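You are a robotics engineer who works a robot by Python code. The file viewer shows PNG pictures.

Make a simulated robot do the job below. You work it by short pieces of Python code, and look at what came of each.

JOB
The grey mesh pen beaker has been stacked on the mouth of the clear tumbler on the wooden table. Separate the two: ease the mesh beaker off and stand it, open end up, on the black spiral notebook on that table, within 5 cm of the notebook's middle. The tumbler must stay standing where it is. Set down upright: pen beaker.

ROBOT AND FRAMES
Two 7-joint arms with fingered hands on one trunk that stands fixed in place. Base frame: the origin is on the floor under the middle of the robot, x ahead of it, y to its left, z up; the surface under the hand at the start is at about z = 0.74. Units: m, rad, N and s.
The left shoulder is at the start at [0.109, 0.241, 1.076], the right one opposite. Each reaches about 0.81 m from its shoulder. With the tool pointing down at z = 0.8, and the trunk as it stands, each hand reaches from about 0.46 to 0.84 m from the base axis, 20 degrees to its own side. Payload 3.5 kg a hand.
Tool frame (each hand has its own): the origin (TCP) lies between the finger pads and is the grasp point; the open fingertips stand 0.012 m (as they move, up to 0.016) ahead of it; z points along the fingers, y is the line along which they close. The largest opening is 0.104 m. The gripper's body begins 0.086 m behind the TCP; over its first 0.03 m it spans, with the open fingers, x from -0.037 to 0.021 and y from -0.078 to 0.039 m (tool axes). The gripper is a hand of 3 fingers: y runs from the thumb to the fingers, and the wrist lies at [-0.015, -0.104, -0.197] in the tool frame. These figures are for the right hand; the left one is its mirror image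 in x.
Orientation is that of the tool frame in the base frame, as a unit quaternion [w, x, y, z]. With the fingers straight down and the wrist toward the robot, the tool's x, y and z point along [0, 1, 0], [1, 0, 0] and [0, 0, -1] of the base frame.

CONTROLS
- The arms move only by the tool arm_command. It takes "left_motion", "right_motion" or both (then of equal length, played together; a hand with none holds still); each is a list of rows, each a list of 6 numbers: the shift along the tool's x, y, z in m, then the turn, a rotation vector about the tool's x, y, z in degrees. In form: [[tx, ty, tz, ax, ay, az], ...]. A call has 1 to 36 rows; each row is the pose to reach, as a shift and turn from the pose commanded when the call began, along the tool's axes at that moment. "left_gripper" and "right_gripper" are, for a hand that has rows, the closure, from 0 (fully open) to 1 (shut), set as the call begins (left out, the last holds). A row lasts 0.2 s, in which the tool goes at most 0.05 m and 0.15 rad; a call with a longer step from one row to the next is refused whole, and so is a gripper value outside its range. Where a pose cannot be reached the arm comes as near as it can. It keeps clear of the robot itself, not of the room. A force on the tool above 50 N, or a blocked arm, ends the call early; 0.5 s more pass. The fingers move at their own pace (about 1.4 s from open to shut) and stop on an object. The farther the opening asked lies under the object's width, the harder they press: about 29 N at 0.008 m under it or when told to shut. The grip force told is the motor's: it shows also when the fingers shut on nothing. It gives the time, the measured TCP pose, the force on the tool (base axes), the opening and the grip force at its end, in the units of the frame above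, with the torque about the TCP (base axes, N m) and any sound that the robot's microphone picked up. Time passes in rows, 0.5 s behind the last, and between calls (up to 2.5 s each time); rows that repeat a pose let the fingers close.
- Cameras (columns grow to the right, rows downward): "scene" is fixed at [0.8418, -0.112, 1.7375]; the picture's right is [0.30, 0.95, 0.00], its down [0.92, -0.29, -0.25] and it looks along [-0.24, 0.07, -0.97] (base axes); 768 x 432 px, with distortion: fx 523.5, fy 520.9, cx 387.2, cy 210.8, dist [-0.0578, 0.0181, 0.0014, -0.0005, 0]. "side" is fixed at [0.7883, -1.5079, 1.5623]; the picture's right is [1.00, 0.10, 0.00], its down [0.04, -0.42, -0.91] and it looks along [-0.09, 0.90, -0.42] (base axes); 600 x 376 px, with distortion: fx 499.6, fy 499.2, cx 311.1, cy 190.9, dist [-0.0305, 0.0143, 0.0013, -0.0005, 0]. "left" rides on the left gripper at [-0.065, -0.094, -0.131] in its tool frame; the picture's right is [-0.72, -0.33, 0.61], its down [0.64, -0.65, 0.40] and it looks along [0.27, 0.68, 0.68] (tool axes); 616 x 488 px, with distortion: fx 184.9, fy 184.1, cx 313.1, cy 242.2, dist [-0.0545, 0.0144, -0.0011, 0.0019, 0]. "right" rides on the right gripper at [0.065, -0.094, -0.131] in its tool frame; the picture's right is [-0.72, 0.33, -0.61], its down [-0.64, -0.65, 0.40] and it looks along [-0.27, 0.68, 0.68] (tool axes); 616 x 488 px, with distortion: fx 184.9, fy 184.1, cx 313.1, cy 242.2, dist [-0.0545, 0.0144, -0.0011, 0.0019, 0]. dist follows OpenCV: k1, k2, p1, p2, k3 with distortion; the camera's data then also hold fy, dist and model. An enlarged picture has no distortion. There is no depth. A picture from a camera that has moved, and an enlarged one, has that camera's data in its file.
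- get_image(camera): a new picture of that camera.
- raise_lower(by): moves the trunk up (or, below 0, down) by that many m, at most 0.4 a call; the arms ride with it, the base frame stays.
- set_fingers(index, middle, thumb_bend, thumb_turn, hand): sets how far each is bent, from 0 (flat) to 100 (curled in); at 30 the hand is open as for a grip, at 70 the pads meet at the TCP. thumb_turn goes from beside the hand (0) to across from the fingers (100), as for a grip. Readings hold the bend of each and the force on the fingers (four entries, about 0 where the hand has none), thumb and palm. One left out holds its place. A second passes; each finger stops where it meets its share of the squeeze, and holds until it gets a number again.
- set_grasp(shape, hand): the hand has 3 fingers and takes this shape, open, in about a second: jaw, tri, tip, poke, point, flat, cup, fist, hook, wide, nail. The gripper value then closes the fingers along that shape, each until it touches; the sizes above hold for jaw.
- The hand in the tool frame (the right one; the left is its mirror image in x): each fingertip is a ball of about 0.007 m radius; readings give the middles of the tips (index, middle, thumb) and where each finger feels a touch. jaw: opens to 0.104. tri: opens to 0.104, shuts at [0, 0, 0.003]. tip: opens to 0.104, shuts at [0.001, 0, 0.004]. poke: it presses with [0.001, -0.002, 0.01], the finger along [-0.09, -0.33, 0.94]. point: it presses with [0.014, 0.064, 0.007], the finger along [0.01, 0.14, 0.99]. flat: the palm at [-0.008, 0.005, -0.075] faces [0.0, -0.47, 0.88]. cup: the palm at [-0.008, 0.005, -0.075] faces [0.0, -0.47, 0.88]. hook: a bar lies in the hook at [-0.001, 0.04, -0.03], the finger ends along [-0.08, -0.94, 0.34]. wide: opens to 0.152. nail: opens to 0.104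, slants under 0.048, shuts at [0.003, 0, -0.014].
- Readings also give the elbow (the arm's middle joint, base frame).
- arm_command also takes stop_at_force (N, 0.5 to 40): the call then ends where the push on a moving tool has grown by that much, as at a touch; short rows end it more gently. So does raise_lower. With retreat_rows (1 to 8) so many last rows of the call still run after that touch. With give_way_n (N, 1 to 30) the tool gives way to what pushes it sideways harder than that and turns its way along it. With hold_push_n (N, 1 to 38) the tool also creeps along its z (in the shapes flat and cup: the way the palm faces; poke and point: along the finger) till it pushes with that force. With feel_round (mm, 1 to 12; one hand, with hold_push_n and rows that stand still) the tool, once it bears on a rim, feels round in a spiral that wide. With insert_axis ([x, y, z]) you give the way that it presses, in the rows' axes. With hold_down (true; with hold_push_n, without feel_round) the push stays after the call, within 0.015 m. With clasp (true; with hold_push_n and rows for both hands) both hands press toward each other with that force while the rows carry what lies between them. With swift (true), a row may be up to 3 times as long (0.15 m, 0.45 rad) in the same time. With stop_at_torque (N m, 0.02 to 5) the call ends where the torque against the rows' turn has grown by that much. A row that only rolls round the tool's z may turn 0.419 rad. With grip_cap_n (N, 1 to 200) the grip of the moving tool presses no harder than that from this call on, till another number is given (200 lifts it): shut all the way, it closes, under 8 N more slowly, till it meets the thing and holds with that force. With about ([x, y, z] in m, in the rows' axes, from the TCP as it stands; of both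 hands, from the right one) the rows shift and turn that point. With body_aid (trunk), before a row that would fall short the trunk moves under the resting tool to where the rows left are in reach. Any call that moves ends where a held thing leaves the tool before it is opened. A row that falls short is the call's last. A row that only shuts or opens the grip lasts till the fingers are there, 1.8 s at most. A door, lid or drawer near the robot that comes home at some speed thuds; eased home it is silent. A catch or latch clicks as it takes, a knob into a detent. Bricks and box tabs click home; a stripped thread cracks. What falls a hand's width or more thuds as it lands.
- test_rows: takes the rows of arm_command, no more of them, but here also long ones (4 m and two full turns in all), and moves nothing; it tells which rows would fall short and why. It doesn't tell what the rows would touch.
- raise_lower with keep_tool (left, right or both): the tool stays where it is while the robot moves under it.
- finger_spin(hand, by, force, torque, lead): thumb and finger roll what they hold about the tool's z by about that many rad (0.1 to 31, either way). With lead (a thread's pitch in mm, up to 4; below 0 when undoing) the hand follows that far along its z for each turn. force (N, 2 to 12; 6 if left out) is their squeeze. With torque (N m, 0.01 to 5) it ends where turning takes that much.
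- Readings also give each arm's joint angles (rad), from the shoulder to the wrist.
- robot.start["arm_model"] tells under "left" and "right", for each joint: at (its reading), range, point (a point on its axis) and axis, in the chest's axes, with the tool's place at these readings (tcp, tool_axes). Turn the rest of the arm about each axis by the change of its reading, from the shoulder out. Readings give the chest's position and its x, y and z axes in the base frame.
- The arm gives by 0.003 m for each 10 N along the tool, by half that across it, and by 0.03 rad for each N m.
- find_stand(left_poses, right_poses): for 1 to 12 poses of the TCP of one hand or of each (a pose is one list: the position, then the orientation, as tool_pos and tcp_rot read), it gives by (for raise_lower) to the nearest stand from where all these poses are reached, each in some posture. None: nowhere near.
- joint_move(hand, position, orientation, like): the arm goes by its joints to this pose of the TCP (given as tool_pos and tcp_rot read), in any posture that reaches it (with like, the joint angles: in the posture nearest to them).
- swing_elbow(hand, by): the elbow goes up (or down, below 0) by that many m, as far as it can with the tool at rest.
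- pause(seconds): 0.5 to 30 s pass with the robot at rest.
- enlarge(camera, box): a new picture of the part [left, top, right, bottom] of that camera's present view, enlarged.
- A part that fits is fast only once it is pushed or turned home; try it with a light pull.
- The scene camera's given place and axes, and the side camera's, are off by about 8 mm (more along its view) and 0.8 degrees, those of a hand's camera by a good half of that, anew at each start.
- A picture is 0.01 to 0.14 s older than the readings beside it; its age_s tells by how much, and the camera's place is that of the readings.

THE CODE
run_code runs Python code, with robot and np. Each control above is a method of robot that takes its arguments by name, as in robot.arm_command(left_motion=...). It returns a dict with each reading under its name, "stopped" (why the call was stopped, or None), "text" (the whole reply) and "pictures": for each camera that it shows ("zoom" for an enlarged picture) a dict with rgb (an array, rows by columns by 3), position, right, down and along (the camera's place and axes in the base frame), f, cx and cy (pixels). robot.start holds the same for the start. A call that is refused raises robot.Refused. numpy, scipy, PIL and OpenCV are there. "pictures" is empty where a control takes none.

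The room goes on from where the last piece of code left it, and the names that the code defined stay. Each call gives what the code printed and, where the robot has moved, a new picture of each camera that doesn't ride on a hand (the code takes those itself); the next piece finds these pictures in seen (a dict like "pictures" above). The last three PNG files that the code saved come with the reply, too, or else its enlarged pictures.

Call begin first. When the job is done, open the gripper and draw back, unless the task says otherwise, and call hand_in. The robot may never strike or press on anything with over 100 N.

Request:
begin()

```text
The code runs in /workdir/runs/start0.
time: 0.0
left_tool_pos: [0.5013, 0.1804, 1.0599]
left_tcp_rot: [0.0, 0.707, 0.707, -0.001]
left_force: [-1.0, 0.8, -1.0]
left_moment: [-0.04, -0.01, 0.01]
left_gripper_width: 0.1036
left_grip_force: 0.0
left_shape: jaw
left_bend: [30.0, 30.0, 30.0, 97.0]
left_finger forces: [0.1, 0.0, 0.0, 0.0, 0.1, 0.0]
left_fingertips: [[-0.0062, 0.0576, 0.0031], [0.0117, 0.0589, 0.004], [0.0, -0.0588, 0.0014]]
left_joint angles: [1.801, 0.688, -0.853, 2.08, 1.222, -2.011, 1.127]
left_elbow: [0.3551, 0.4138, 1.094]
right_tool_pos: [0.4954, -0.2805, 1.1142]
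right_tcp_rot: [0.0, 0.707, 0.708, 0.0]
right_force: [0.1, 0.9, 0.0]
right_moment: [0.0, 0.01, 0.02]
right_gripper_width: 0.1036
right_grip_force: 0.0
right_shape: jaw
right_bend: [30.0, 30.0, 30.0, 97.0]
right_finger forces: [0.0, 0.1, 0.0, 0.1, 0.0, 0.0]
right_fingertips: [[0.0055, 0.058, 0.0029], [-0.0109, 0.0597, 0.0037], [0.0001, -0.0592, 0.0021]]
right_joint angles: [1.871, 0.916, -0.733, 1.96, -1.789, 2.007, -2.297]
right_elbow: [0.3059, -0.4682, 1.1062]
trunk travel left (down, up): [-0.175, 0.579]
chest position: [0.0903, 0.0005, 1.0805]
chest axes: [[0.9685, -0.0002, -0.2489], [0.0002, 1.0, 0.0], [0.2489, 0.0, 0.9685]]
at 0 s; pictures: scene, side
```

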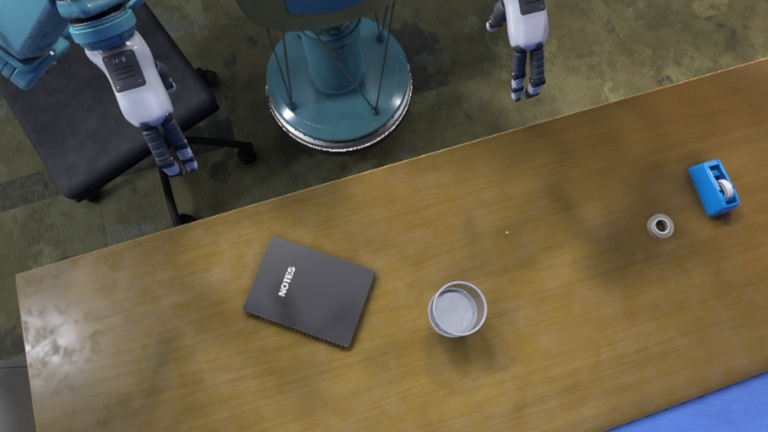

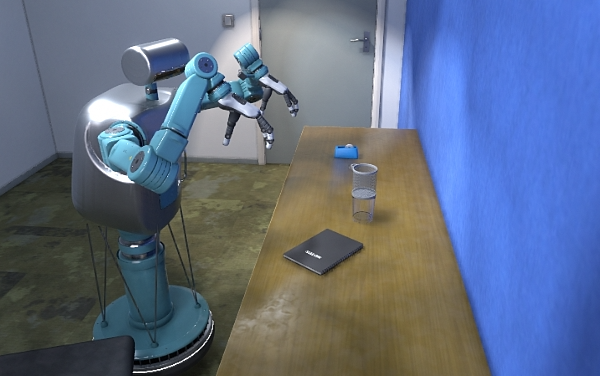

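```python
from PIL import Image
print(robot.start.keys())
r=robot.enlarge(camera="side", box=[325,150,405,235])
z=r['pictures']['zoom']; print({k:v for k,v in z.items() if k!='rgb'}, z['rgb'].shape)
zs=z
Image.fromarray(z['rgb']).save('a.png')
r=robot.enlarge(camera="scene", box=[410,265,510,355])
z=r['pictures']['zoom']; print({k:v for k,v in z.items() if k!='rgb'}, z['rgb'].shape)
zc=z
Image.fromarray(z['rgb']).save('b.png')
r=robot.enlarge(camera="scene", box=[230,220,390,360])
z=r['pictures']['zoom']; print({k:v for k,v in z.items() if k!='rgb'}, z['rgb'].shape)
zn=z
Image.fromarray(z['rgb']).save('c.png')
for k,v in robot.start['pictures'].items(): print(k,{a:b for a,b in v.items() if a!='rgb'})
print(robot.start['arm_model'])
```

```text
dict_keys(['stopped', 'text', 'time', 'left_tool_pos', 'left_tcp_rot', 'left_force', 'left_moment', 'left_gripper_width', 'left_grip_force', 'left_shape', 'left_bend', 'left_finger forces', 'left_fingertips', 'left_joint angles', 'left_elbow', 'right_tool_pos', 'right_tcp_rot', 'right_force', 'right_moment', 'right_gripper_width', 'right_grip_force', 'right_shape', 'right_bend', 'right_finger forces', 'right_fingertips', 'right_joint angles', 'right_elbow', 'trunk travel left (down, up)', 'chest position', 'chest axes', 'pictures', 'arm_model'])
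{'position': array([ 0.7883, -1.5079,  1.5623]), 'right': array([0.9951, 0.0993, 0.    ]), 'down': array([ 0.0419, -0.4201, -0.9065]), 'along': array([-0.09  ,  0.902 , -0.4222]), 'f': 2207.2, 'cx': 61.3, 'cy': 181.3, 'age_s': 0.087} (377, 600, 3)
{'position': array([ 0.8418, -0.112 ,  1.7375]), 'right': array([0.2987, 0.9544, 0.    ]), 'down': array([ 0.9239, -0.2891, -0.2506]), 'along': array([-0.2392,  0.0749, -0.9681]), 'f': 2496.3, 'cx': 34.7, 'cy': -260.1, 'age_s': 0.074} (435, 768, 3)
{'position': array([ 0.8418, -0.112 ,  1.7375]), 'right': array([0.2987, 0.9544, 0.    ]), 'down': array([ 0.9239, -0.2891, -0.2506]), 'along': array([-0.2392,  0.0749, -0.9681]), 'f': 1605.8, 'cx': 622.6, 'cy': -28.3, 'age_s': 0.074} (435, 768, 3)
scene {'position': array([ 0.8418, -0.112 ,  1.7375]), 'right': array([0.2987, 0.9544, 0.    ]), 'down': array([ 0.9239, -0.2891, -0.2506]), 'along': array([-0.2392,  0.0749, -0.9681]), 'f': 523.5, 'cx': 387.2, 'cy': 210.8, 'fy': 520.9, 'dist': array([-0.0578,  0.0181,  0.0014, -0.0005,  0.    ]), 'model': 'radial', 'age_s': 0.074}
right {'position': array([ 0.4001, -0.2162,  1.246 ]), 'right': array([ 0.3254, -0.7199,  0.6131]), 'down': array([-0.6527, -0.6401, -0.4053]), 'along': array([ 0.6842, -0.2683, -0.6781]), 'f': 184.9, 'cx': 313.1, 'cy': 242.2, 'fy': 184.1, 'dist': array([-0.0545,  0.0144, -0.0011,  0.0019,  0.    ]), 'model': 'radial', 'age_s': 0.094}
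left {'position': array([0.4083, 0.1135, 1.1915]), 'right': array([-0.3245, -0.72  , -0.6134]), 'down': array([-0.6526,  0.6398, -0.4057]), 'along': array([ 0.6846,  0.2686, -0.6776]), 'f': 184.9, 'cx': 313.1, 'cy': 242.2, 'fy': 184.1, 'dist': array([-0.0545,  0.0144, -0.0011,  0.0019,  0.    ]), 'model': 'radial', 'age_s': 0.087}
side {'position': array([ 0.7883, -1.5079,  1.5623]), 'right': array([0.9951, 0.0993, 0.    ]), 'down': array([ 0.0419, -0.4201, -0.9065]), 'along': array([-0.09  ,  0.902 , -0.4222]), 'f': 499.6, 'cx': 311.1, 'cy': 190.9, 'fy': 499.2, 'dist': array([-0.0305,  0.0143,  0.0013, -0.0005,  0.    ]), 'model': 'radial', 'age_s': 0.087}
{'left': {'at': [1.80153, 0.68853, -0.85329, 2.08008, 1.22156, -2.0101, 1.12818], 'range': [[-1.15192, 2.96706], [-0.40143, 2.56563], [-2.56563, 2.56563], [0.03491, 2.51327], [-2.86234, 2.86234], [-2.00713, 2.00713], [-3.00197, 3.00197]], 'point': [[0.02, 0.1735, 0.0], [0.02, 0.2405, 0.0], [0.088, 0.298, 0.016], [0.2558, 0.4154, 0.0748], [0.271, 0.3504, 0.1404], [0.2538, 0.1956, 0.248], [0.2968, 0.1956, 0.2137]], 'axis': [[0.0, -1.0, 0.0], [-0.2288, 0.0, 0.9735], [-0.7517, -0.6354, -0.1766], [0.5791, -0.5077, -0.6379], [0.0909, 0.8177, -0.5684], [-0.5631, -0.4285, -0.7066], [-0.782, 0.0001, 0.6232]], 'slides': [False, False, False, False, False, False, False], 'tcp': [0.4041, 0.1805, 0.083], 'tool_axes': [[-0.0001, 1.0, -0.0002], [0.9684, 0.0001, 0.2495], [0.2495, -0.0002, -0.9684]]}, 'right': {'at': [1.87152, 0.91647, -0.73251, 1.96053, -1.78879, 2.00783, -2.29598], 'range': [[-1.15192, 2.96706], [-0.40143, 2.56563], [-2.56563, 2.56563], [0.03491, 2.51327], [-2.86234, 2.86234], [-2.00713, 2.00713], [-3.00197, 3.00197]], 'point': [[0.02, -0.1735, 0.0], [0.02, -0.2405, 0.0], [0.0726, -0.3123, 0.0163], [0.2036, -0.4681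, 0.0793], [0.2261, -0.4244, 0.1589], [0.2344, -0.296, 0.2978], [0.2774, -0.296, 0.2635]], 'axis': [[0.0, -1.0, 0.0], [0.2963, 0.0, -0.9551], [0.5813, -0.7934, 0.1803], [-0.7616, -0.4525, 0.4639], [0.0441, 0.678, 0.7338], [-0.4666, 0.6634, -0.585], [0.7817, -0.0001, -0.6237]], 'slides': [False, False, False, False, False, False, False], 'tcp': [0.3847, -0.281, 0.1328], 'tool_axes': [[0.0002, 1.0, 0.0], [0.9685, -0.0002, 0.2489], [0.2489, -0.0001, -0.9685]]}}
at 0 s; pictures: a.png, b.png, c.png
```

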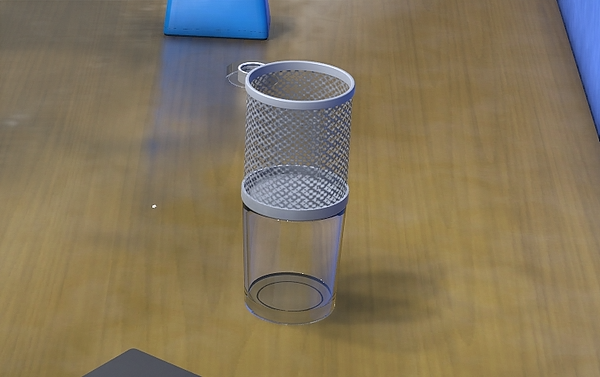

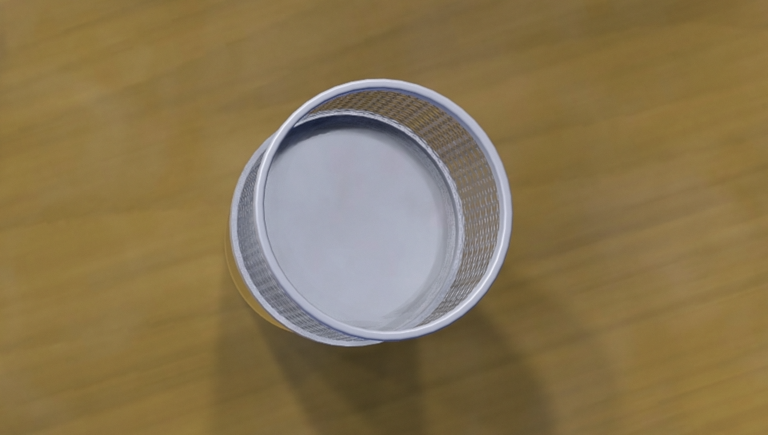

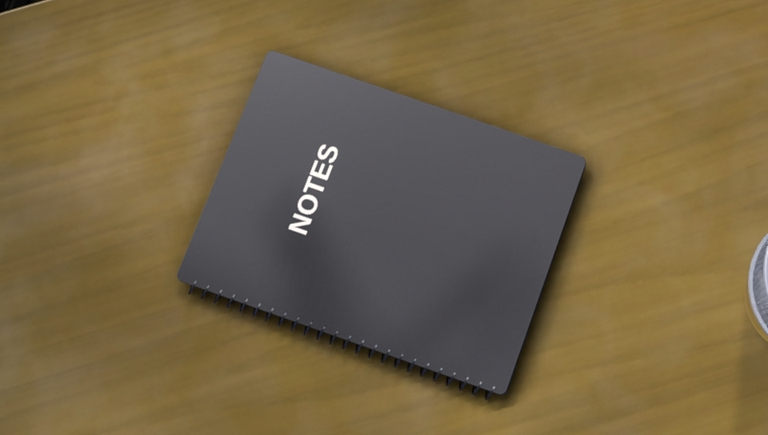

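```python
import cv2
def ray(p,u,v):
    if 'dist' in p and p.get('dist') is not None:
        K=np.array([[p['f'],0,p['cx']],[0,p.get('fy',p['f']),p['cy']],[0,0,1]])
        x,y=cv2.undistortPoints(np.array([[[u,v]]],float),K,np.array(p['dist']))[0,0]
    else:
        x=(u-p['cx'])/p['f']; y=(v-p['cy'])/p['f']
    d=np.array(p['along'])+x*np.array(p['right'])+y*np.array(p['down'])
    return np.array(p['position']),d/np.linalg.norm(d)
def tri(*rs):
    A=np.zeros((3,3));b=np.zeros(3)
    for o,d in rs:
        M=np.eye(3)-np.outer(d,d);A+=M;b+=M@o
    X=np.linalg.solve(A,b)
    return X,[np.linalg.norm(np.cross(X-o,d)) for o,d in rs]
def onz(p,u,v,z):
    o,d=ray(p,u,v);return o+d*(z-o[2])/d[2]
def proj(p,X):
    X=np.atleast_2d(X)-np.array(p['position'])
    c=np.stack([X@p['right'],X@p['down'],X@p['along']],1)
    K=np.array([[p['f'],0,p['cx']],[0,p.get('fy',p['f']),p['cy']],[0,0,1]])
    d=np.array(p['dist']) if p.get('dist') is not None else np.zeros(5)
    return cv2.projectPoints(c,np.zeros(3),np.zeros(3),K,d)[0][:,0]
np.set_printoptions(precision=4,suppress=True)
T,e=tri(ray(zs,300,83),ray(zc,383,208));print('top',T,e)
B,e=tri(ray(zs,295,196),ray(zc,348,229));print('bot',B,e)
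print('diam',257/zc['f']*np.dot(T-zc['position'],zc['along']),110/zs['f']*np.dot(T-zs['position'],zs['along']))
print('diam b',236/zc['f']*np.dot(B-zc['position'],zc['along']),107/zs['f']*np.dot(B-zs['position'],zs['along']))
print('tumbler base', onz(zs,290,300,0.74))
S=robot.start['pictures']
cs=[(270,50),(587,157),(507,396),(176,280)]
ss=[(283,255),(327,229),(363,243),(321,273)]
for a,b in zip(cs,ss):
    print(tri(ray(zn,*a),ray(S['side'],*b)), onz(zn,*a,0.75))
Image.fromarray(S['left']['rgb']).save('a.png');Image.fromarray(S['right']['rgb']).save('b.png')
r=robot.enlarge(camera="side", box=[270,215,380,285]); zsn=r['pictures']['zoom'];Image.fromarray(zsn['rgb']).save('c.png')
```

```text
top [0.8183 0.009  0.9403] [np.float64(0.004394071241466951), np.float64(0.004394071241467079)]
bot [0.819  0.0088 0.8481] [np.float64(0.004666492079040518), np.float64(0.004666492079040449)]
diam 0.08096443019065139 0.08114016421857755
diam b 0.08276831596693532 0.08080513601401869
tumbler base [0.8151 0.0455 0.74  ]
(array([ 0.5819, -0.2598,  0.7639]), [np.float64(0.001909331268883138), np.float64(0.0019093312688832624)]) [ 0.5802 -0.2619  0.75  ]
(array([ 0.7024, -0.0921,  0.7649]), [np.float64(0.00355347250409519), np.float64(0.003553472504095291)]) [ 0.7039 -0.0918  0.75  ]
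(array([ 0.8209, -0.1775,  0.7704]), [np.float64(0.00535754676090905), np.float64(0.005357546760908893)]) [ 0.826 -0.179  0.75 ]
(array([ 0.7018, -0.3469,  0.7675]), [np.float64(0.0016630988541533154), np.float64(0.0016630988541533644)]) [ 0.701  -0.3511  0.75  ]
at 0 s; pictures: a.png, b.png, c.png
```

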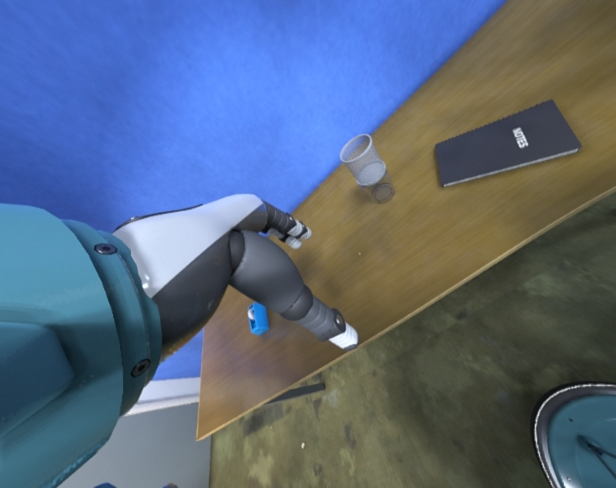

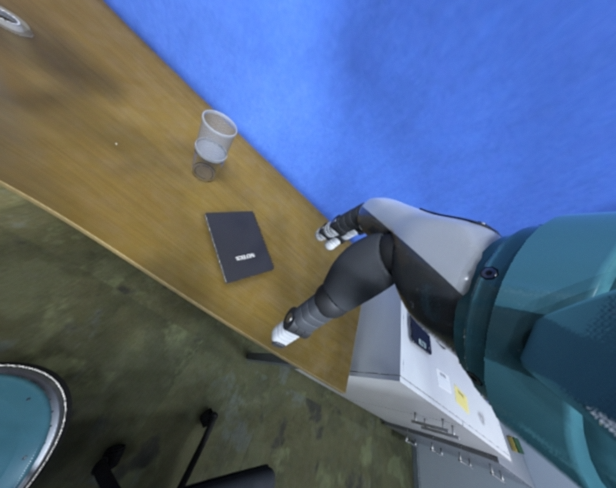

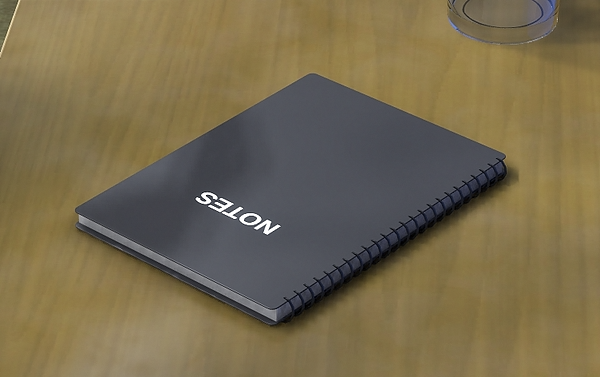

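```python
from scipy.spatial.transform import Rotation as Rot
def q2R(q): return Rot.from_quat([q[1],q[2],q[3],q[0]]).as_matrix()
def R2q(R):
    q=Rot.from_matrix(R).as_quat(); return [float(q[3]),float(q[0]),float(q[1]),float(q[2])]
R0=np.array([[0,1,0],[1,0,0],[0,0,-1.]]).T
def Rdown(yaw,tilt=0):
    return Rot.from_euler('z',yaw,degrees=True).as_matrix()@R0@Rot.from_euler('y',tilt,degrees=True).as_matrix()
for yaw in [0,20,40,60]:
    ps=[[0.818,0.009,0.91]+R2q(Rdown(yaw)),[0.818,0.009,0.99]+R2q(Rdown(yaw)),[0.70,-0.22,0.82]+R2q(Rdown(yaw)),[0.70,-0.22,0.97]+R2q(Rdown(yaw))]
    r=robot.find_stand(right_poses=ps); print(yaw,r['text'])
```

```text
0 by: None
20 by: None
40 by: None
60 by: None
at 0 s; pictures: scene, side
```

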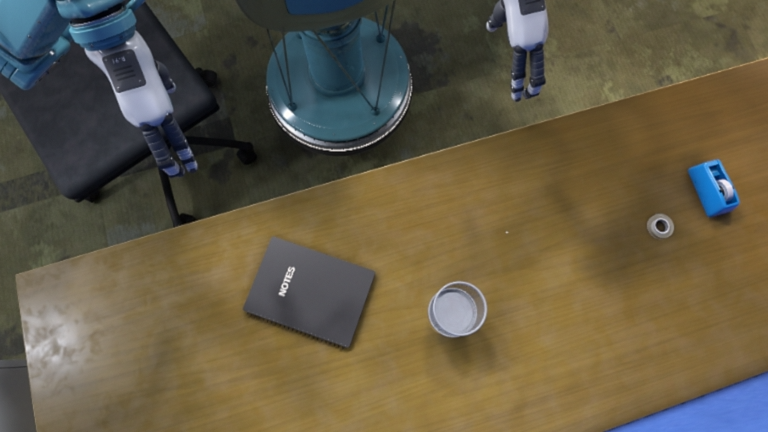

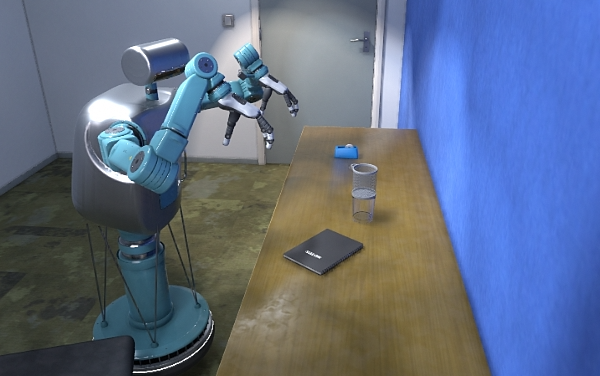

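```python
am=robot.start['arm_model']['right']
P=np.array(am['point'])
print('upper',np.linalg.norm(P[3]-P[1]),'fore',np.linalg.norm(P[5]-P[3]),np.linalg.norm(P[6]-P[5]),np.linalg.norm(np.array(am['tcp'])-P[5]))
Rt=np.array(am['tool_axes']); print(Rt@(P[5]-am['tcp']),Rt@(P[6]-am['tcp']),Rt@np.array(am['axis'][6]))
for yaw in [0,20,40]:
    for pos in ([0.818,0.009,0.91],[0.818,0.009,0.97],[0.70,-0.22,0.82]):
        r=robot.find_stand(right_poses=[pos+R2q(Rdown(yaw))]); print(yaw,pos,r['text'])
print(Rdown(0,20))
```

```text
upper 0.3029838444537926 fore 0.279837988843545 0.055004454365078455 0.22369642375326432
[-0.015  -0.1045 -0.1972] [-0.015  -0.0714 -0.1533] [0.0001 0.6018 0.7986]
0 [0.818, 0.009, 0.91] by: None
0 [0.818, 0.009, 0.97] by: None
0 [0.7, -0.22, 0.82] by: -0.1
20 [0.818, 0.009, 0.91] by: None
20 [0.818, 0.009, 0.97] by: None
20 [0.7, -0.22, 0.82] by: -0.1
40 [0.818, 0.009, 0.91] by: None
40 [0.818, 0.009, 0.97] by: None
40 [0.7, -0.22, 0.82] by: -0.1
[[ 0.      1.      0.    ]
 [ 0.9397  0.      0.342 ]
 [ 0.342   0.     -0.9397]]
at 0 s; pictures: scene, side
```

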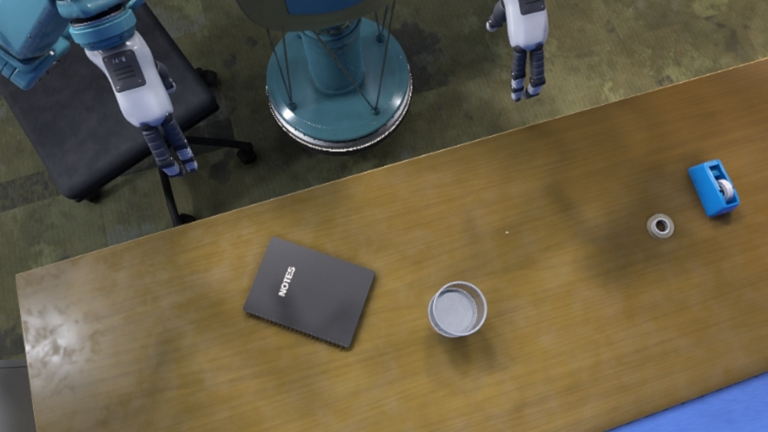

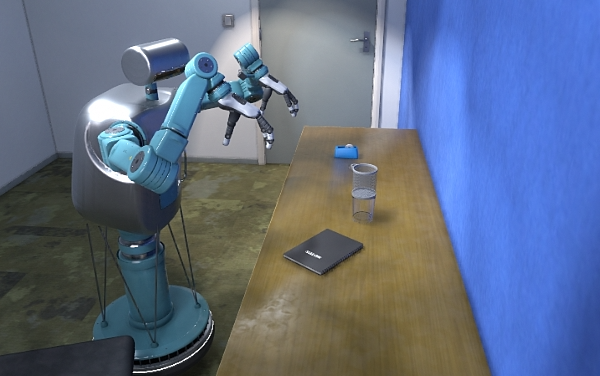

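```python
def Rside(yaw,pitch):
    y=np.radians(yaw);p=np.radians(pitch)
    z=np.array([np.cos(y)*np.cos(p),np.sin(y)*np.cos(p),-np.sin(p)])
    yy=np.array([np.sin(y),-np.cos(y),0])
    return np.stack([np.cross(yy,z),yy,z],1)
from scipy.optimize import least_squares
st=robot.start
def fk(q,st,hand='right'):
    am=robot.start['arm_model'][hand]
    R=np.eye(3);t=np.zeros(3);pts=[]
    for i in range(7):
        p=np.array(am['point'][i]);a=np.array(am['axis'][i]);a=a/np.linalg.norm(a)
        pts.append(R@p+t)
        Ri=Rot.from_rotvec(a*(q[i]-am['at'][i])).as_matrix()
        t=R@(p-Ri@p)+t;R=R@Ri
    C=np.array(st['chest axes']).T;c=np.array(st['chest position'])
    return C@(R@np.array(am['tcp'])+t)+c, C@R@np.array(am['tool_axes']).T, [C@p+c for p in pts]
def iks(pos,R,st,n=30,seed=0):
    rng=np.random.default_rng(seed);rg=np.array(robot.start['arm_model']['right']['range']);out=[]
    mid=rg.mean(1);hw=(rg[:,1]-rg[:,0])/2
    for k in range(n):
        q0=mid+hw*rng.uniform(-.9,.9,7)
        def f(q):
            p,Rr,_=fk(q,st);return np.r_[(p-pos)*10,Rot.from_matrix(Rr@R.T).as_rotvec(),0.01*(q-mid)/hw]
        s=least_squares(f,q0,bounds=(rg[:,0],rg[:,1]),max_nfev=60)
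        if np.linalg.norm(s.fun[:6])<0.01 and not any(np.abs(s.x-o).max()<0.2 for o in out): out.append(s.x)
    return out
print(fk(st['right_joint angles'],st)[:2])
for yaw,pitch in [(45,10),(45,25),(35,25),(45,35)]:
    R=Rside(yaw,pitch)
    ps=[[0.818,0.009,0.91]+R2q(R),[0.818,0.009,0.97]+R2q(R),[0.70,-0.22,0.82]+R2q(R),[0.70,-0.22,0.97]+R2q(R)]
    print(yaw,pitch,robot.find_stand(right_poses=ps)['text'])
    for pos in ([0.818,0.009,0.91],[0.70,-0.22,0.82]):
        for q in iks(np.array(pos),R,st,n=10): print('   ',pos,q,fk(q,st)[2][3])
```

```text
(array([ 0.4961, -0.2804,  1.1131]), array([[-0.0008,  0.9999, -0.0005],
       [ 1.    ,  0.0008, -0.0003],
       [-0.0002, -0.0005, -0.9999]]))
45 10 by: -0.1
    [0.818, 0.009, 0.91] [ 1.2344 -0.0316 -0.8318  0.8921  2.6552  0.5599 -0.5282] [ 0.3706 -0.2093  0.9248]
    [0.818, 0.009, 0.91] [ 1.5981  0.0814 -1.7136  0.8922 -0.175  -0.7005 -3.002 ] [ 0.404  -0.2362  1.0041]
    [0.818, 0.009, 0.91] [ 1.1608 -0.1168 -0.5899  0.8921  2.5924  0.4996 -0.737 ] [ 0.3592 -0.189   0.9115]
    [0.7, -0.22, 0.82] [ 1.0676  0.8409 -1.2855  1.5905  2.4843  0.6182  0.1822] [ 0.2766 -0.4464  0.9295]
    [0.7, -0.22, 0.82] [ 0.5093  0.0083  0.1389  1.5901 -2.5666  0.4972 -2.2604] [ 0.214  -0.2465  0.7912]
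    [0.7, -0.22, 0.82] [ 1.8441 -0.4014  2.488   1.5907  0.1151 -1.3003 -1.0128] [ 0.3945 -0.1383  1.0589]
    [0.7, -0.22, 0.82] [ 0.509   0.2661 -0.1356  1.5903 -2.8623  0.3775 -1.6569] [ 0.2115 -0.3156  0.8004]
    [0.7, -0.22, 0.82] [ 1.0269  0.8319 -1.2254  1.5904 -0.6504 -0.5996 -3.002 ] [ 0.2727 -0.4448  0.923 ]
    [0.7, -0.22, 0.82] [ 0.5077  0.2572 -0.1262  1.5906  0.2927 -0.3804  1.4607] [ 0.2114 -0.3132  0.7997]
45 25 by: -0.1
    [0.818, 0.009, 0.91] [ 1.2308 -0.1716 -0.4953  0.899   2.8623  0.7391 -1.22  ] [ 0.3685 -0.1751  0.9321]
    [0.818, 0.009, 0.91] [ 1.6823  0.07   -1.6781  0.8989 -2.8623  0.7391 -0.3876] [ 0.4091 -0.2326  1.0302]
    [0.818, 0.009, 0.91] [ 1.9735 -0.0807 -2.4125  0.8995  0.5826 -0.5869 -3.002 ] [ 0.4085 -0.1967  1.0993]
    [0.818, 0.009, 0.91] [ 1.2209 -0.1908 -0.4507  0.899  -0.3002 -0.7326  1.8883] [ 0.3665 -0.1705  0.9306]
    [0.7, -0.22, 0.82] [ 2.0188  0.6231 -2.5656  1.6794  2.8623  0.8413  0.6317] [ 0.3635 -0.4034  1.1014]
    [0.7, -0.22, 0.82] [ 0.6055 -0.1471  0.2744  1.6793 -2.8623  0.8478 -2.3547] [ 0.2394 -0.2035  0.8042]
    [0.7, -0.22, 0.82] [ 2.0222 -0.4014  2.5656  1.6817 -0.0811 -1.0753 -1.1459] [ 0.3925 -0.1366  1.1082]
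    [0.7, -0.22, 0.82] [ 1.6915  0.8397 -2.0199  1.6832 -0.2176 -0.758  -3.002 ] [ 0.3267 -0.4473  1.0343]
    [0.7, -0.22, 0.82] [ 0.6134  0.4137 -0.2993  1.6832  0.1553 -0.7139  1.6558] [ 0.2343 -0.3535  0.8238]
35 25 by: -0.1
    [0.818, 0.009, 0.91] [ 1.2531 -0.2599 -0.4908  0.8172  2.5944  0.8501 -0.9734] [ 0.3659 -0.1494  0.9417]
    [0.818, 0.009, 0.91] [ 1.6862 -0.0358 -1.7005  0.817  -2.8623  0.9231 -0.3013] [ 0.4067 -0.2008  1.031 ]
    [0.818, 0.009, 0.91] [ 1.987  -0.2219 -2.5492  0.8178  0.8505 -0.7159 -3.002 ] [ 0.4003 -0.158   1.0996]
    [0.818, 0.009, 0.91] [ 1.257  -0.2533 -0.5087  0.817  -0.5348 -0.8544  2.1775] [ 0.3667 -0.1509  0.9422]
    [0.7, -0.22, 0.82] [ 1.6971  0.7654 -2.0317  1.722  -0.0943 -1.0131 -3.002 ] [ 0.3415 -0.4305  1.0334]
    [0.7, -0.22, 0.82] [ 0.5607  0.1706 -0.1603  1.7219 -0.1373 -0.8175  1.6528] [ 0.2273 -0.2867  0.8003]
45 35 by: -0.1
    [0.818, 0.009, 0.91] [ 1.4649 -0.0606 -0.964   0.803   0.1084 -0.8926  2.0508] [ 0.396  -0.1982  0.986 ]
    [0.818, 0.009, 0.91] [ 1.6613  0.0108 -1.4819  0.8027 -2.7045  0.8312 -0.8044] [ 0.408  -0.2147  1.0296]
    [0.818, 0.009, 0.91] [ 1.336  -0.2026 -0.5042  0.8029 -0.1938 -0.8836  1.7849] [ 0.3801 -0.1657  0.961 ]
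    [0.7, -0.22, 0.82] [ 2.0037  0.6987 -2.382   1.7011  0.0455 -0.752  -3.002 ] [ 0.353  -0.4189  1.0989]
    [0.7, -0.22, 0.82] [ 0.6894  0.4009 -0.3165  1.701   0.1694 -0.9421  1.5502] [ 0.2536 -0.3495  0.8324]
at 0 s; pictures: scene, side
```

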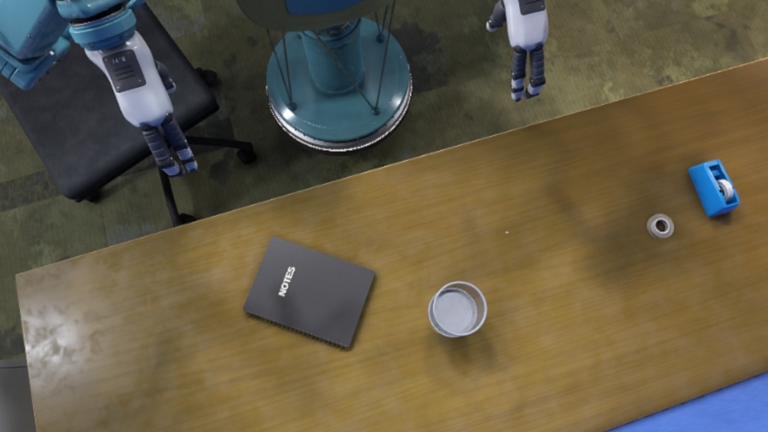

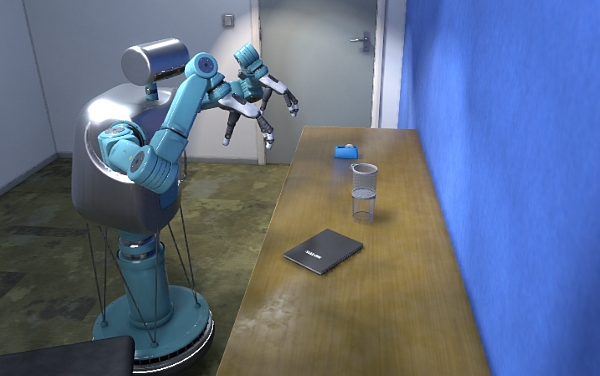

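```python
last=robot.start
def cur(): return np.array(last['right_tool_pos']),q2R(last['right_tcp_rot'])
def row(p0,Ra,p,R): return list(map(float,np.r_[Ra.T@(np.array(p)-p0),np.degrees(Rot.from_matrix(Ra.T@R).as_rotvec())]))
def path(way,ds=0.03,da=0.1,start=None):
    p0,Ra=start or cur();rows=[];pp,Rp=p0,Ra
    for p,R in way:
        p=np.array(p,float);rv=Rot.from_matrix(Rp.T@R).as_rotvec()
        n=max(1,int(np.ceil(max(np.linalg.norm(p-pp)/ds,np.linalg.norm(rv)/da))))
        for i in range(1,n+1):
            rows.append(row(p0,Ra,pp+(p-pp)*i/n,Rp@Rot.from_rotvec(rv*i/n).as_matrix()))
        pp,Rp=p,R
    return rows
print(onz(S['scene'],17,275,.74),onz(S['scene'],400,163,.74),onz(S['scene'],760,60,.74),onz(S['scene'],700,398,.74))
for yaw,pitch in [(45,25),(45,15),(55,20)]:
    R=Rside(yaw,pitch);G=np.array([0.818,0.009,0.91])
    way=[([0.66,-0.17,1.03],R),(G-0.1*R[:,2],R),(G,R),(G+[0,0,0.05],R),([0.70,-0.22,0.95],R),([0.70,-0.22,0.82],R),(np.array([0.70,-0.22,0.82])-0.1*R[:,2],R)]
    p0,Ra=cur()
    r=robot.test_rows(right_motion=[row(p0,Ra,p,RR) for p,RR in way]);print(yaw,pitch,r['text'])
```

```text
[ 0.5028 -0.7639  0.74  ] [0.5075 0.0197 0.74  ] [0.5107 0.8521 0.74  ] [1.1085 0.4086 0.74  ]
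45 25 right hand would fall short: row 6, 7 (row 6: joint 5 at its end (1 is at the shoulder); short by 0.101 m and 0.0 rad; another posture of the arm reaches the last pose; with body_aid the robot looks for a place from which the rows are in reach)
right fingertips at the last pose, as now bent (base frame): [[0.68, -0.322, 0.866], [0.677, -0.327, 0.85], [0.595, -0.242, 0.861]]
45 15 right hand would fall short: row 1, 2, 3, 4, 5, 6, 7 (row 1: joint 5 at its end (1 is at the shoulder); short by 0.005 m and 0.035 rad; another posture of the arm reaches the last pose; with body_aid the robot looks for a place from which the rows are in reach)
right fingertips at the last pose, as now bent (base frame): [[0.676, -0.327, 0.851], [0.674, -0.33, 0.834], [0.591, -0.246, 0.845]]
55 20 right hand would fall short: row 2, 3 (row 2: joint 5 at its end (1 is at the shoulder); short by 0.028 m and 0.0 rad; another posture of the arm reaches the last pose; with body_aid the robot looks for a place from which the rows are in reach)
right fingertips at the last pose, as now bent (base frame): [[0.696, -0.327, 0.859], [0.694, -0.332, 0.842], [0.599, -0.262, 0.853]]
at 0 s; pictures: scene, side
```

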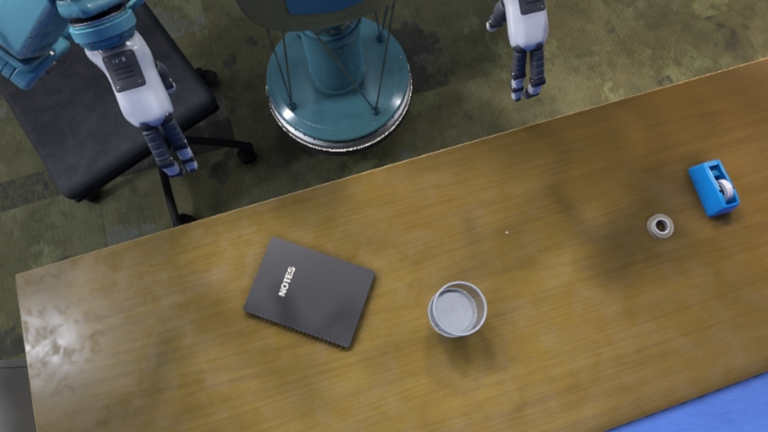

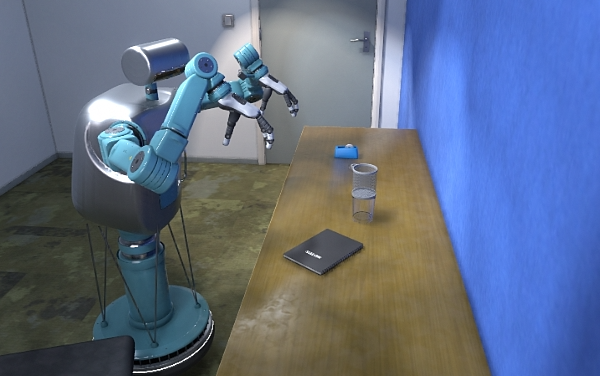

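```python
def ik_near(pos,R,qref,st,w=0.02):
    rg=np.array(robot.start['arm_model']['right']['range'])
    def f(q):
        p,Rr,_=fk(q,st);return np.r_[(p-pos)*10,Rot.from_matrix(Rr@R.T).as_rotvec(),w*(q-qref)]
    s=least_squares(f,np.clip(qref,rg[:,0]+1e-3,rg[:,1]-1e-3),bounds=(rg[:,0],rg[:,1]));return s.x,np.linalg.norm(s.fun[:6])
R=Rside(45,22)
Pv=np.array([0.64,-0.24,1.08])
qt,e=ik_near(Pv,R,np.array([1.2,0.5,-0.7,1.7,0.1,-0.7,1.9]),st);print(qt,e,fk(qt,st)[2][3])
q0=np.array(st['right_joint angles'])
for s in np.linspace(0,1,11):
    p,RR,pts=fk(q0+(qt-q0)*s,st);print(round(s,1),p,pts[5],pts[3])
q=qt
for p in [G-0.1*R[:,2],G,G+[0,0,.05],[0.70,-0.22,0.95],[0.70,-0.22,0.82]]:
    q,e=ik_near(np.array(p),R,q,st);print(p,q,round(e,4),fk(q,st)[2][3])
```

```text
[ 1.1749  0.9088 -0.5055  2.1177  0.6042 -1.2439  2.0376] 0.0003605496681510899 [ 0.2814 -0.4694  0.9771]
0.0 [ 0.4961 -0.2804  1.1131] [ 0.3917 -0.2954  1.3104] [ 0.3073 -0.4675  1.1065]
0.1 [ 0.4907 -0.1837  1.1225] [ 0.4002 -0.2955  1.2938] [ 0.3087 -0.4677  1.0931]
0.2 [ 0.4661 -0.11    1.1667] [ 0.4077 -0.2956  1.277 ] [ 0.3093 -0.4679  1.0797]
0.3 [ 0.4473 -0.0762  1.2335] [ 0.4143 -0.2959  1.26  ] [ 0.3089 -0.468   1.0662]
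0.4 [ 0.4532 -0.0821  1.2985] [ 0.4198 -0.2962  1.2429] [ 0.3076 -0.4682  1.0528]
0.5 [ 0.4867 -0.1134  1.338 ] [ 0.4244 -0.2965  1.2256] [ 0.3054 -0.4684  1.0395]
0.6 [ 0.5364 -0.1522  1.34  ] [ 0.428  -0.297   1.2084] [ 0.3024 -0.4686  1.0265]
0.7 [ 0.5865 -0.1858  1.3063] [ 0.4306 -0.2975  1.1911] [ 0.2984 -0.4688  1.0136]
0.8 [ 0.6249 -0.2101  1.2461] [ 0.4323 -0.2981  1.1739] [ 0.2936 -0.469   1.0011]
0.9 [ 0.6446 -0.227   1.1684] [ 0.433  -0.2987  1.1568] [ 0.2879 -0.4692  0.9889]
1.0 [ 0.64 -0.24  1.08] [ 0.4328 -0.2994  1.1399] [ 0.2814 -0.4694  0.9771]
[ 0.7524 -0.0566  0.9475] [ 1.1913  0.2858 -0.849   1.5324 -0.0006 -1.031   2.1815] 0.0006 [ 0.3594 -0.3044  0.9165]
[0.818 0.009 0.91 ] [ 1.3285 -0.0188 -0.8954  0.9117 -0.1424 -0.7361  2.2827] 0.0004 [ 0.3833 -0.2119  0.9486]
[0.818 0.009 0.96 ] [ 1.3968 -0.0044 -0.8766  0.9812 -0.0429 -0.8325  2.1982] 0.0001 [ 0.3918 -0.2166  0.9678]
[0.7, -0.22, 0.95] [ 1.0511  0.8236 -0.7584  1.8715  0.2781 -0.8962  2.1882] 0.0003 [ 0.2815 -0.4479  0.9375]
[0.7, -0.22, 0.82] [ 0.784   0.7029 -0.7252  1.6711 -0.0465 -0.6258  2.2951] 0.0005 [ 0.2512 -0.4204  0.8775]
at 0 s; pictures: none, as the robot has not moved
```

```python
def show(r,keys=('stopped','time','right_tool_pos','right_tcp_rot','right_force','right_moment','right_gripper_width','right_grip_force','right_finger forces','right_joint angles','right_elbow','chest position')):
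    for k in keys: print(k,r.get(k))
try:
    last=robot.joint_move(hand='right',position=list(map(float,Pv)),orientation=R2q(R),like=list(map(float,qt)))
    print(last['text'])
except robot.Refused as ex: print('refused',ex)
```

```text
time: 5.8
left_tool_pos: [0.5013, 0.1803, 1.0599]
left_tcp_rot: [0.0, 0.707, 0.707, -0.001]
left_force: [0.1, -0.5, -0.8]
left_moment: [0.02, -0.01, -0.02]
left_gripper_width: 0.1036
left_grip_force: 0.1
left_shape: jaw
left_bend: [30.0, 30.0, 30.0, 97.0]
left_finger forces: [0.0, 0.0, 0.0, 0.0, 0.0, 0.0]
left_fingertips: [[-0.0062, 0.0576, 0.0031], [0.0117, 0.0589, 0.004], [0.0, -0.0588, 0.0014]]
left_joint angles: [1.81, 0.689, -0.857, 2.079, 1.227, -2.009, 1.129]
left_elbow: [0.356, 0.4161, 1.0886]
right_tool_pos: [0.6403, -0.2399, 1.0795]
right_tcp_rot: [-0.213, 0.766, 0.317, 0.517]
right_force: [-0.2, -0.5, -0.8]
right_moment: [0.0, -0.01, -0.01]
right_gripper_width: 0.1036
right_grip_force: 0.0
right_shape: jaw
right_bend: [30.0, 30.0, 30.0, 97.0]
right_finger forces: [0.1, 0.0, 0.0, 0.1, 0.0, 0.0]
right_fingertips: [[0.0055, 0.058, 0.0029], [-0.0109, 0.0597, 0.0037], [0.0001, -0.0592, 0.0021]]
right_joint angles: [-0.456, 2.098, 0.764, 2.119, 0.55, -0.747, 2.89]
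right_elbow: [0.2344, -0.492, 1.1874]
trunk travel left (down, up): [-0.175, 0.579]
chest position: [0.0908, 0.0009, 1.0802]
chest axes: [[0.9682, 0.0, -0.2502], [0.0, 1.0, 0.0], [0.2502, 0.0, 0.9682]]
at 6 s; pictures: scene, side
```

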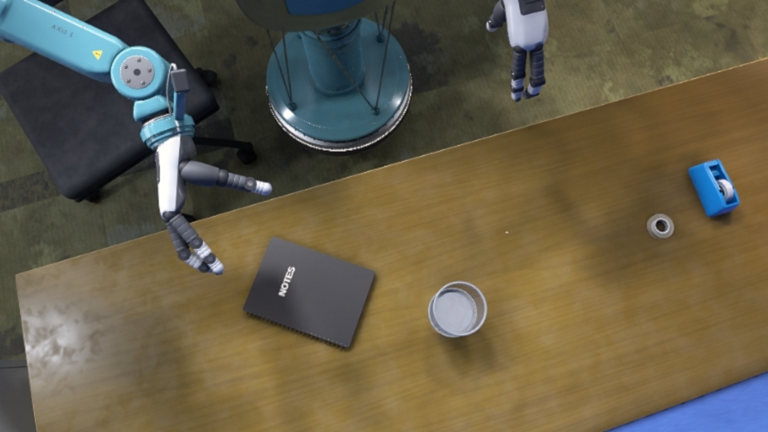

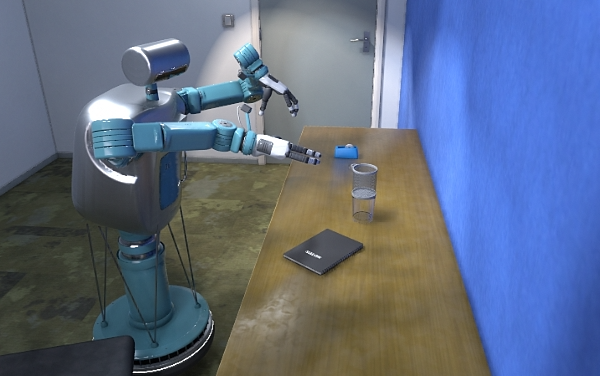

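```python
way=[([0.70,-0.14,0.98],R),(G-0.1*R[:,2],R),(G,R),(G+[0,0,0.05],R),([0.70,-0.22,0.95],R),([0.70,-0.22,0.82],R),(np.array([0.70,-0.22,0.82])-0.1*R[:,2],R)]
p0,Ra=cur()
r=robot.test_rows(right_motion=[row(p0,Ra,p,RR) for p,RR in way]);print(r['text'])
r=robot.get_image(camera='right');h1=r['pictures']['right'];Image.fromarray(h1['rgb']).save('a.png')
print(proj(h1,[T,B]))
```

```text
right hand would fall short: row 2, 3, 4, 5, 6, 7 (row 2: joint 1, 7 at its end (1 is at the shoulder); short by 0.082 m and 0.0 rad; another posture of the arm reaches the last pose; with body_aid the robot looks for a place from which the rows are in reach)
right fingertips at the last pose, as now bent (base frame): [[0.679, -0.323, 0.862], [0.676, -0.327, 0.846], [0.594, -0.242, 0.857]]
[[209.5079 344.365 ]
 [238.4765 362.2383]]
at 6 s; pictures: scene, side, a.png
```

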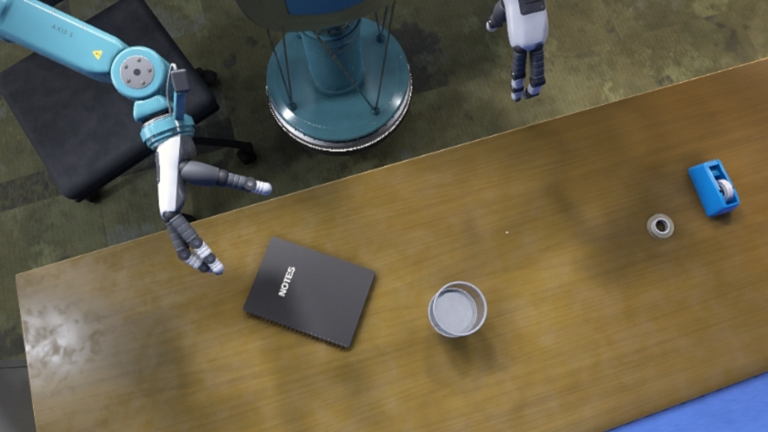

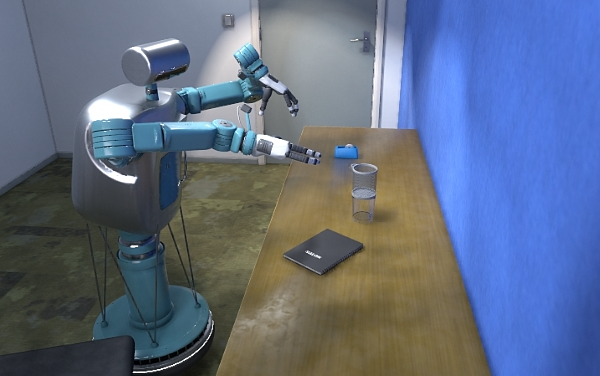

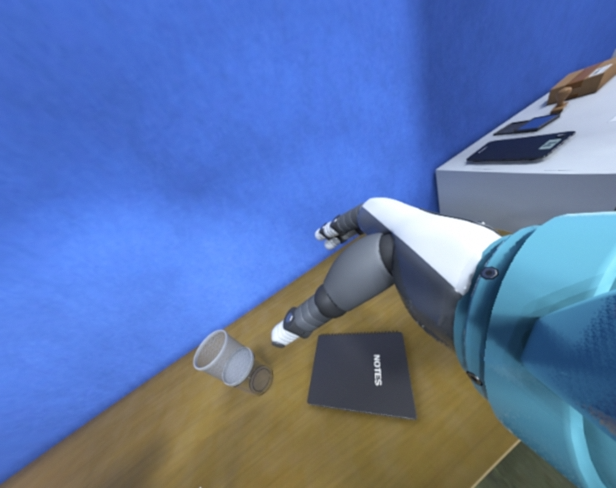

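```python
r=robot.enlarge(camera='right',box=[180,315,290,405]);z1=r['pictures']['zoom'];Image.fromarray(z1['rgb']).save('a.png')
r=robot.enlarge(camera='right',box=[295,320,430,428]);z1n=r['pictures']['zoom'];Image.fromarray(z1n['rgb']).save('b.png')
try:
    last=robot.joint_move(hand='right',position=list(map(float,Pv)),orientation=R2q(R),like=list(map(float,qt)))
    show(last)
except robot.Refused as ex: print('refused',ex)
p0,Ra=cur()
r=robot.test_rows(right_motion=[row(p0,Ra,p,RR) for p,RR in way]);print(r['text'])
```

```text
stopped None
time 6.2
right_tool_pos [0.6404, -0.24, 1.0795]
right_tcp_rot [-0.214, 0.766, 0.317, 0.516]
right_force [0.2, 0.0, -1.3]
right_moment [-0.02, -0.02, 0.0]
right_gripper_width 0.1036
right_grip_force 0.1
right_finger forces [0.0, 0.0, 0.0, 0.0, 0.1, 0.0]
right_joint angles [-0.454, 2.098, 0.763, 2.119, 0.552, -0.745, 2.889]
right_elbow [0.2331, -0.4905, 1.1879]
chest position [0.0908, 0.0009, 1.0802]
right hand would fall short: row 2, 3, 4, 5, 6, 7 (row 2: joint 1, 7 at its end (1 is at the shoulder); short by 0.082 m and 0.017 rad; another posture of the arm reaches the last pose; with body_aid the robot looks for a place from which the rows are in reach)
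right fingertips at the last pose, as now bent (base frame): [[0.679, -0.323, 0.862], [0.676, -0.328, 0.846], [0.594, -0.243, 0.857]]
at 6 s; pictures: scene, side, a.png, b.png
```

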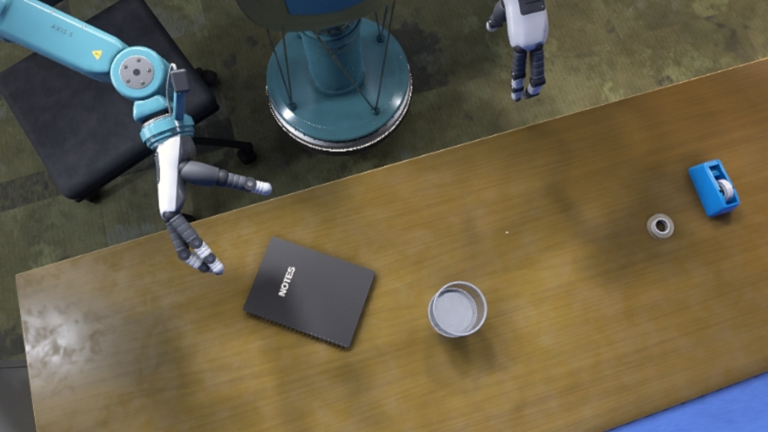

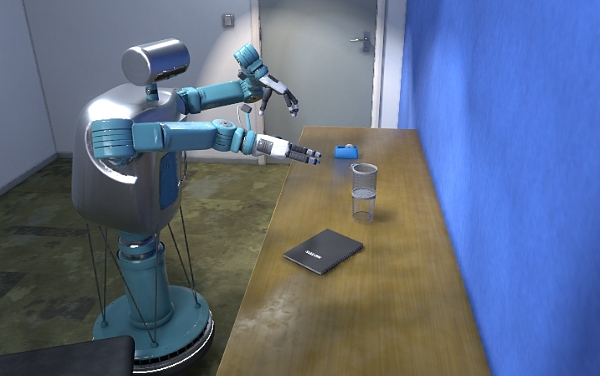

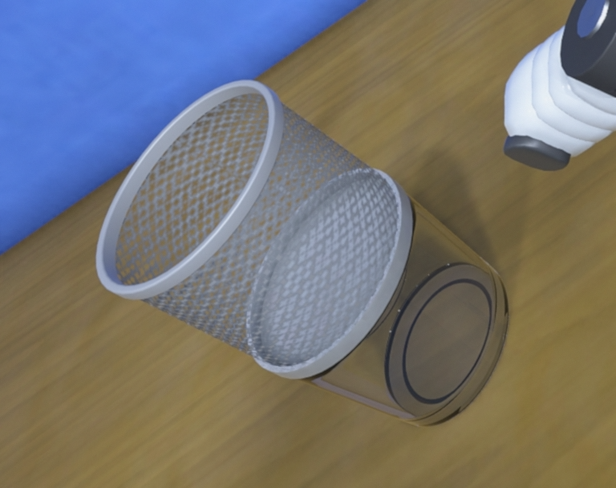

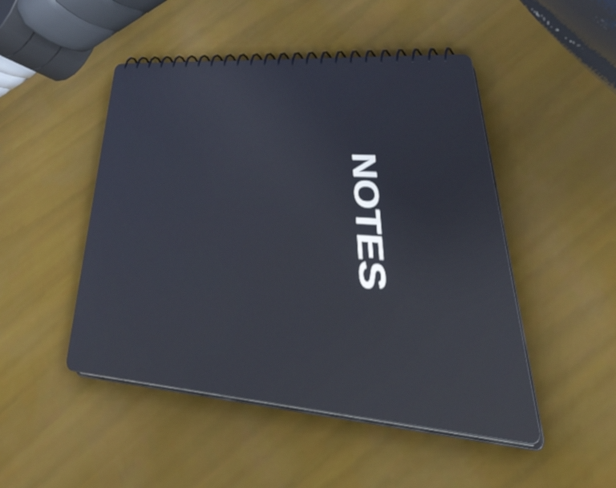

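```python
q0=np.array(last['right_joint angles'])
print(fk(q0,last)[0])
for s in np.linspace(0,1,11):
    p,RR,pts=fk(q0+(qt-q0)*s,last);print(round(s,1),p,pts[5],pts[3])
print()
for q in iks(np.array([0.70,-0.14,1.0]),R,last,n=16): print(q,fk(q,last)[2][3])
```

```text
[ 0.6401 -0.2388  1.0799]
0.0 [ 0.6401 -0.2388  1.0799] [ 0.4331 -0.2983  1.1402] [ 0.2357 -0.4903  1.1901]
0.1 [ 0.6362 -0.3115  1.0992] [ 0.4204 -0.3395  1.1509] [ 0.2    -0.5097  1.1791]
0.2 [ 0.6251 -0.3723  1.1075] [ 0.4063 -0.3741  1.1539] [ 0.1705 -0.5247  1.1582]
0.3 [ 0.6125 -0.4175  1.1046] [ 0.3941 -0.4004  1.1498] [ 0.1496 -0.535   1.1297]
0.4 [ 0.6033 -0.4446  1.093 ] [ 0.3864 -0.4169  1.1404] [ 0.1392 -0.5404  1.0964]
0.5 [ 0.6007 -0.4522  1.0771] [ 0.3851 -0.4229  1.1289] [ 0.1403 -0.5408  1.0617]
0.6 [ 0.6054 -0.4404  1.0619] [ 0.3902 -0.4179  1.1185] [ 0.1528 -0.536   1.029 ]
0.7 [ 0.6158 -0.4102  1.0524] [ 0.4005 -0.402   1.1126] [ 0.1756 -0.5262  1.0018]
0.8 [ 0.6282 -0.3643  1.0517] [ 0.4135 -0.3761  1.1136] [ 0.2066 -0.5115  0.9827]
0.9 [ 0.6379 -0.306   1.061 ] [ 0.4257 -0.3411  1.1226] [ 0.2431 -0.4923  0.9739]
1.0 [ 0.6406 -0.2395  1.0789] [ 0.4335 -0.2989  1.1391] [ 0.2819 -0.4689  0.9765]

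[ 1.4316  0.7361 -1.117   1.8976 -2.8623  1.1046 -0.7146] [ 0.3376 -0.4229  0.9948]
[-1.056   2.3889  1.1837  1.898   0.3146 -0.9499  3.002 ] [ 0.3432 -0.4264  1.1264]
[-0.7706  2.5367  0.7908  1.8977 -2.8563  0.8644  0.2071] [ 0.3425 -0.3943  1.1931]
[ 1.017   0.3926 -0.4928  1.8979  0.1579 -1.2215  1.8696] [ 0.3249 -0.3424  0.8877]
[ 1.2733  0.6596 -0.9015  1.8979  0.2506 -1.1451  2.2629] [ 0.3344 -0.4066  0.9585]
at 6 s; pictures: none, as the robot has not moved
```

```python
qm=q0+(qt-q0)*0.7
pm,Rm,_=fk(qm,last)
Rm=Rot.from_matrix(Rm).as_matrix()
try:
    last=robot.joint_move(hand='right',position=list(map(float,pm)),orientation=R2q(Rm),like=list(map(float,qm)))
    print(qm);show(last)
    if last['right_joint angles'][1]<1.57:
        last=robot.joint_move(hand='right',position=list(map(float,Pv)),orientation=R2q(R),like=list(map(float,qt)))
        show(last)
except robot.Refused as ex: print('refused',ex)
p0,Ra=cur()
r=robot.test_rows(right_motion=[row(p0,Ra,p,RR) for p,RR in way]);print(r['text'])
```

```text
[ 0.6862  1.2655 -0.1249  2.1181  0.5885 -1.0942  2.293 ]
stopped None
time 9.8
right_tool_pos [0.6151, -0.4099, 1.0518]
right_tcp_rot [-0.16, 0.802, 0.154, 0.554]
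right_force [0.2, 0.1, -0.2]
right_moment [0.03, -0.01, 0.01]
right_gripper_width 0.1036
right_grip_force 0.0
right_finger forces [0.0, 0.1, 0.0, 0.0, 0.0, 0.1]
right_joint angles [1.152, 1.459, -0.752, 2.108, 0.562, -0.962, 2.532]
right_elbow [0.1631, -0.5368, 1.0675]
chest position [0.087, 0.0003, 1.0866]
stopped None
time 11.2
right_tool_pos [0.6398, -0.2396, 1.0811]
right_tcp_rot [-0.214, 0.768, 0.316, 0.515]
right_force [-0.3, -0.1, 0.5]
right_moment [-0.02, 0.01, 0.0]
right_gripper_width 0.1036
right_grip_force 0.1
right_finger forces [0.0, 0.1, 0.1, 0.1, 0.0, 0.0]
right_joint angles [1.374, 1.054, -0.81, 2.108, 0.628, -1.121, 2.217]
right_elbow [0.2657, -0.4942, 1.0258]
chest position [0.0881, -0.0007, 1.0847]
every row is in reach
right fingertips at the last pose, as now bent (base frame): [[0.681, -0.323, 0.861], [0.678, -0.328, 0.845], [0.595, -0.243, 0.855]]
at 11 s; pictures: scene, side
```

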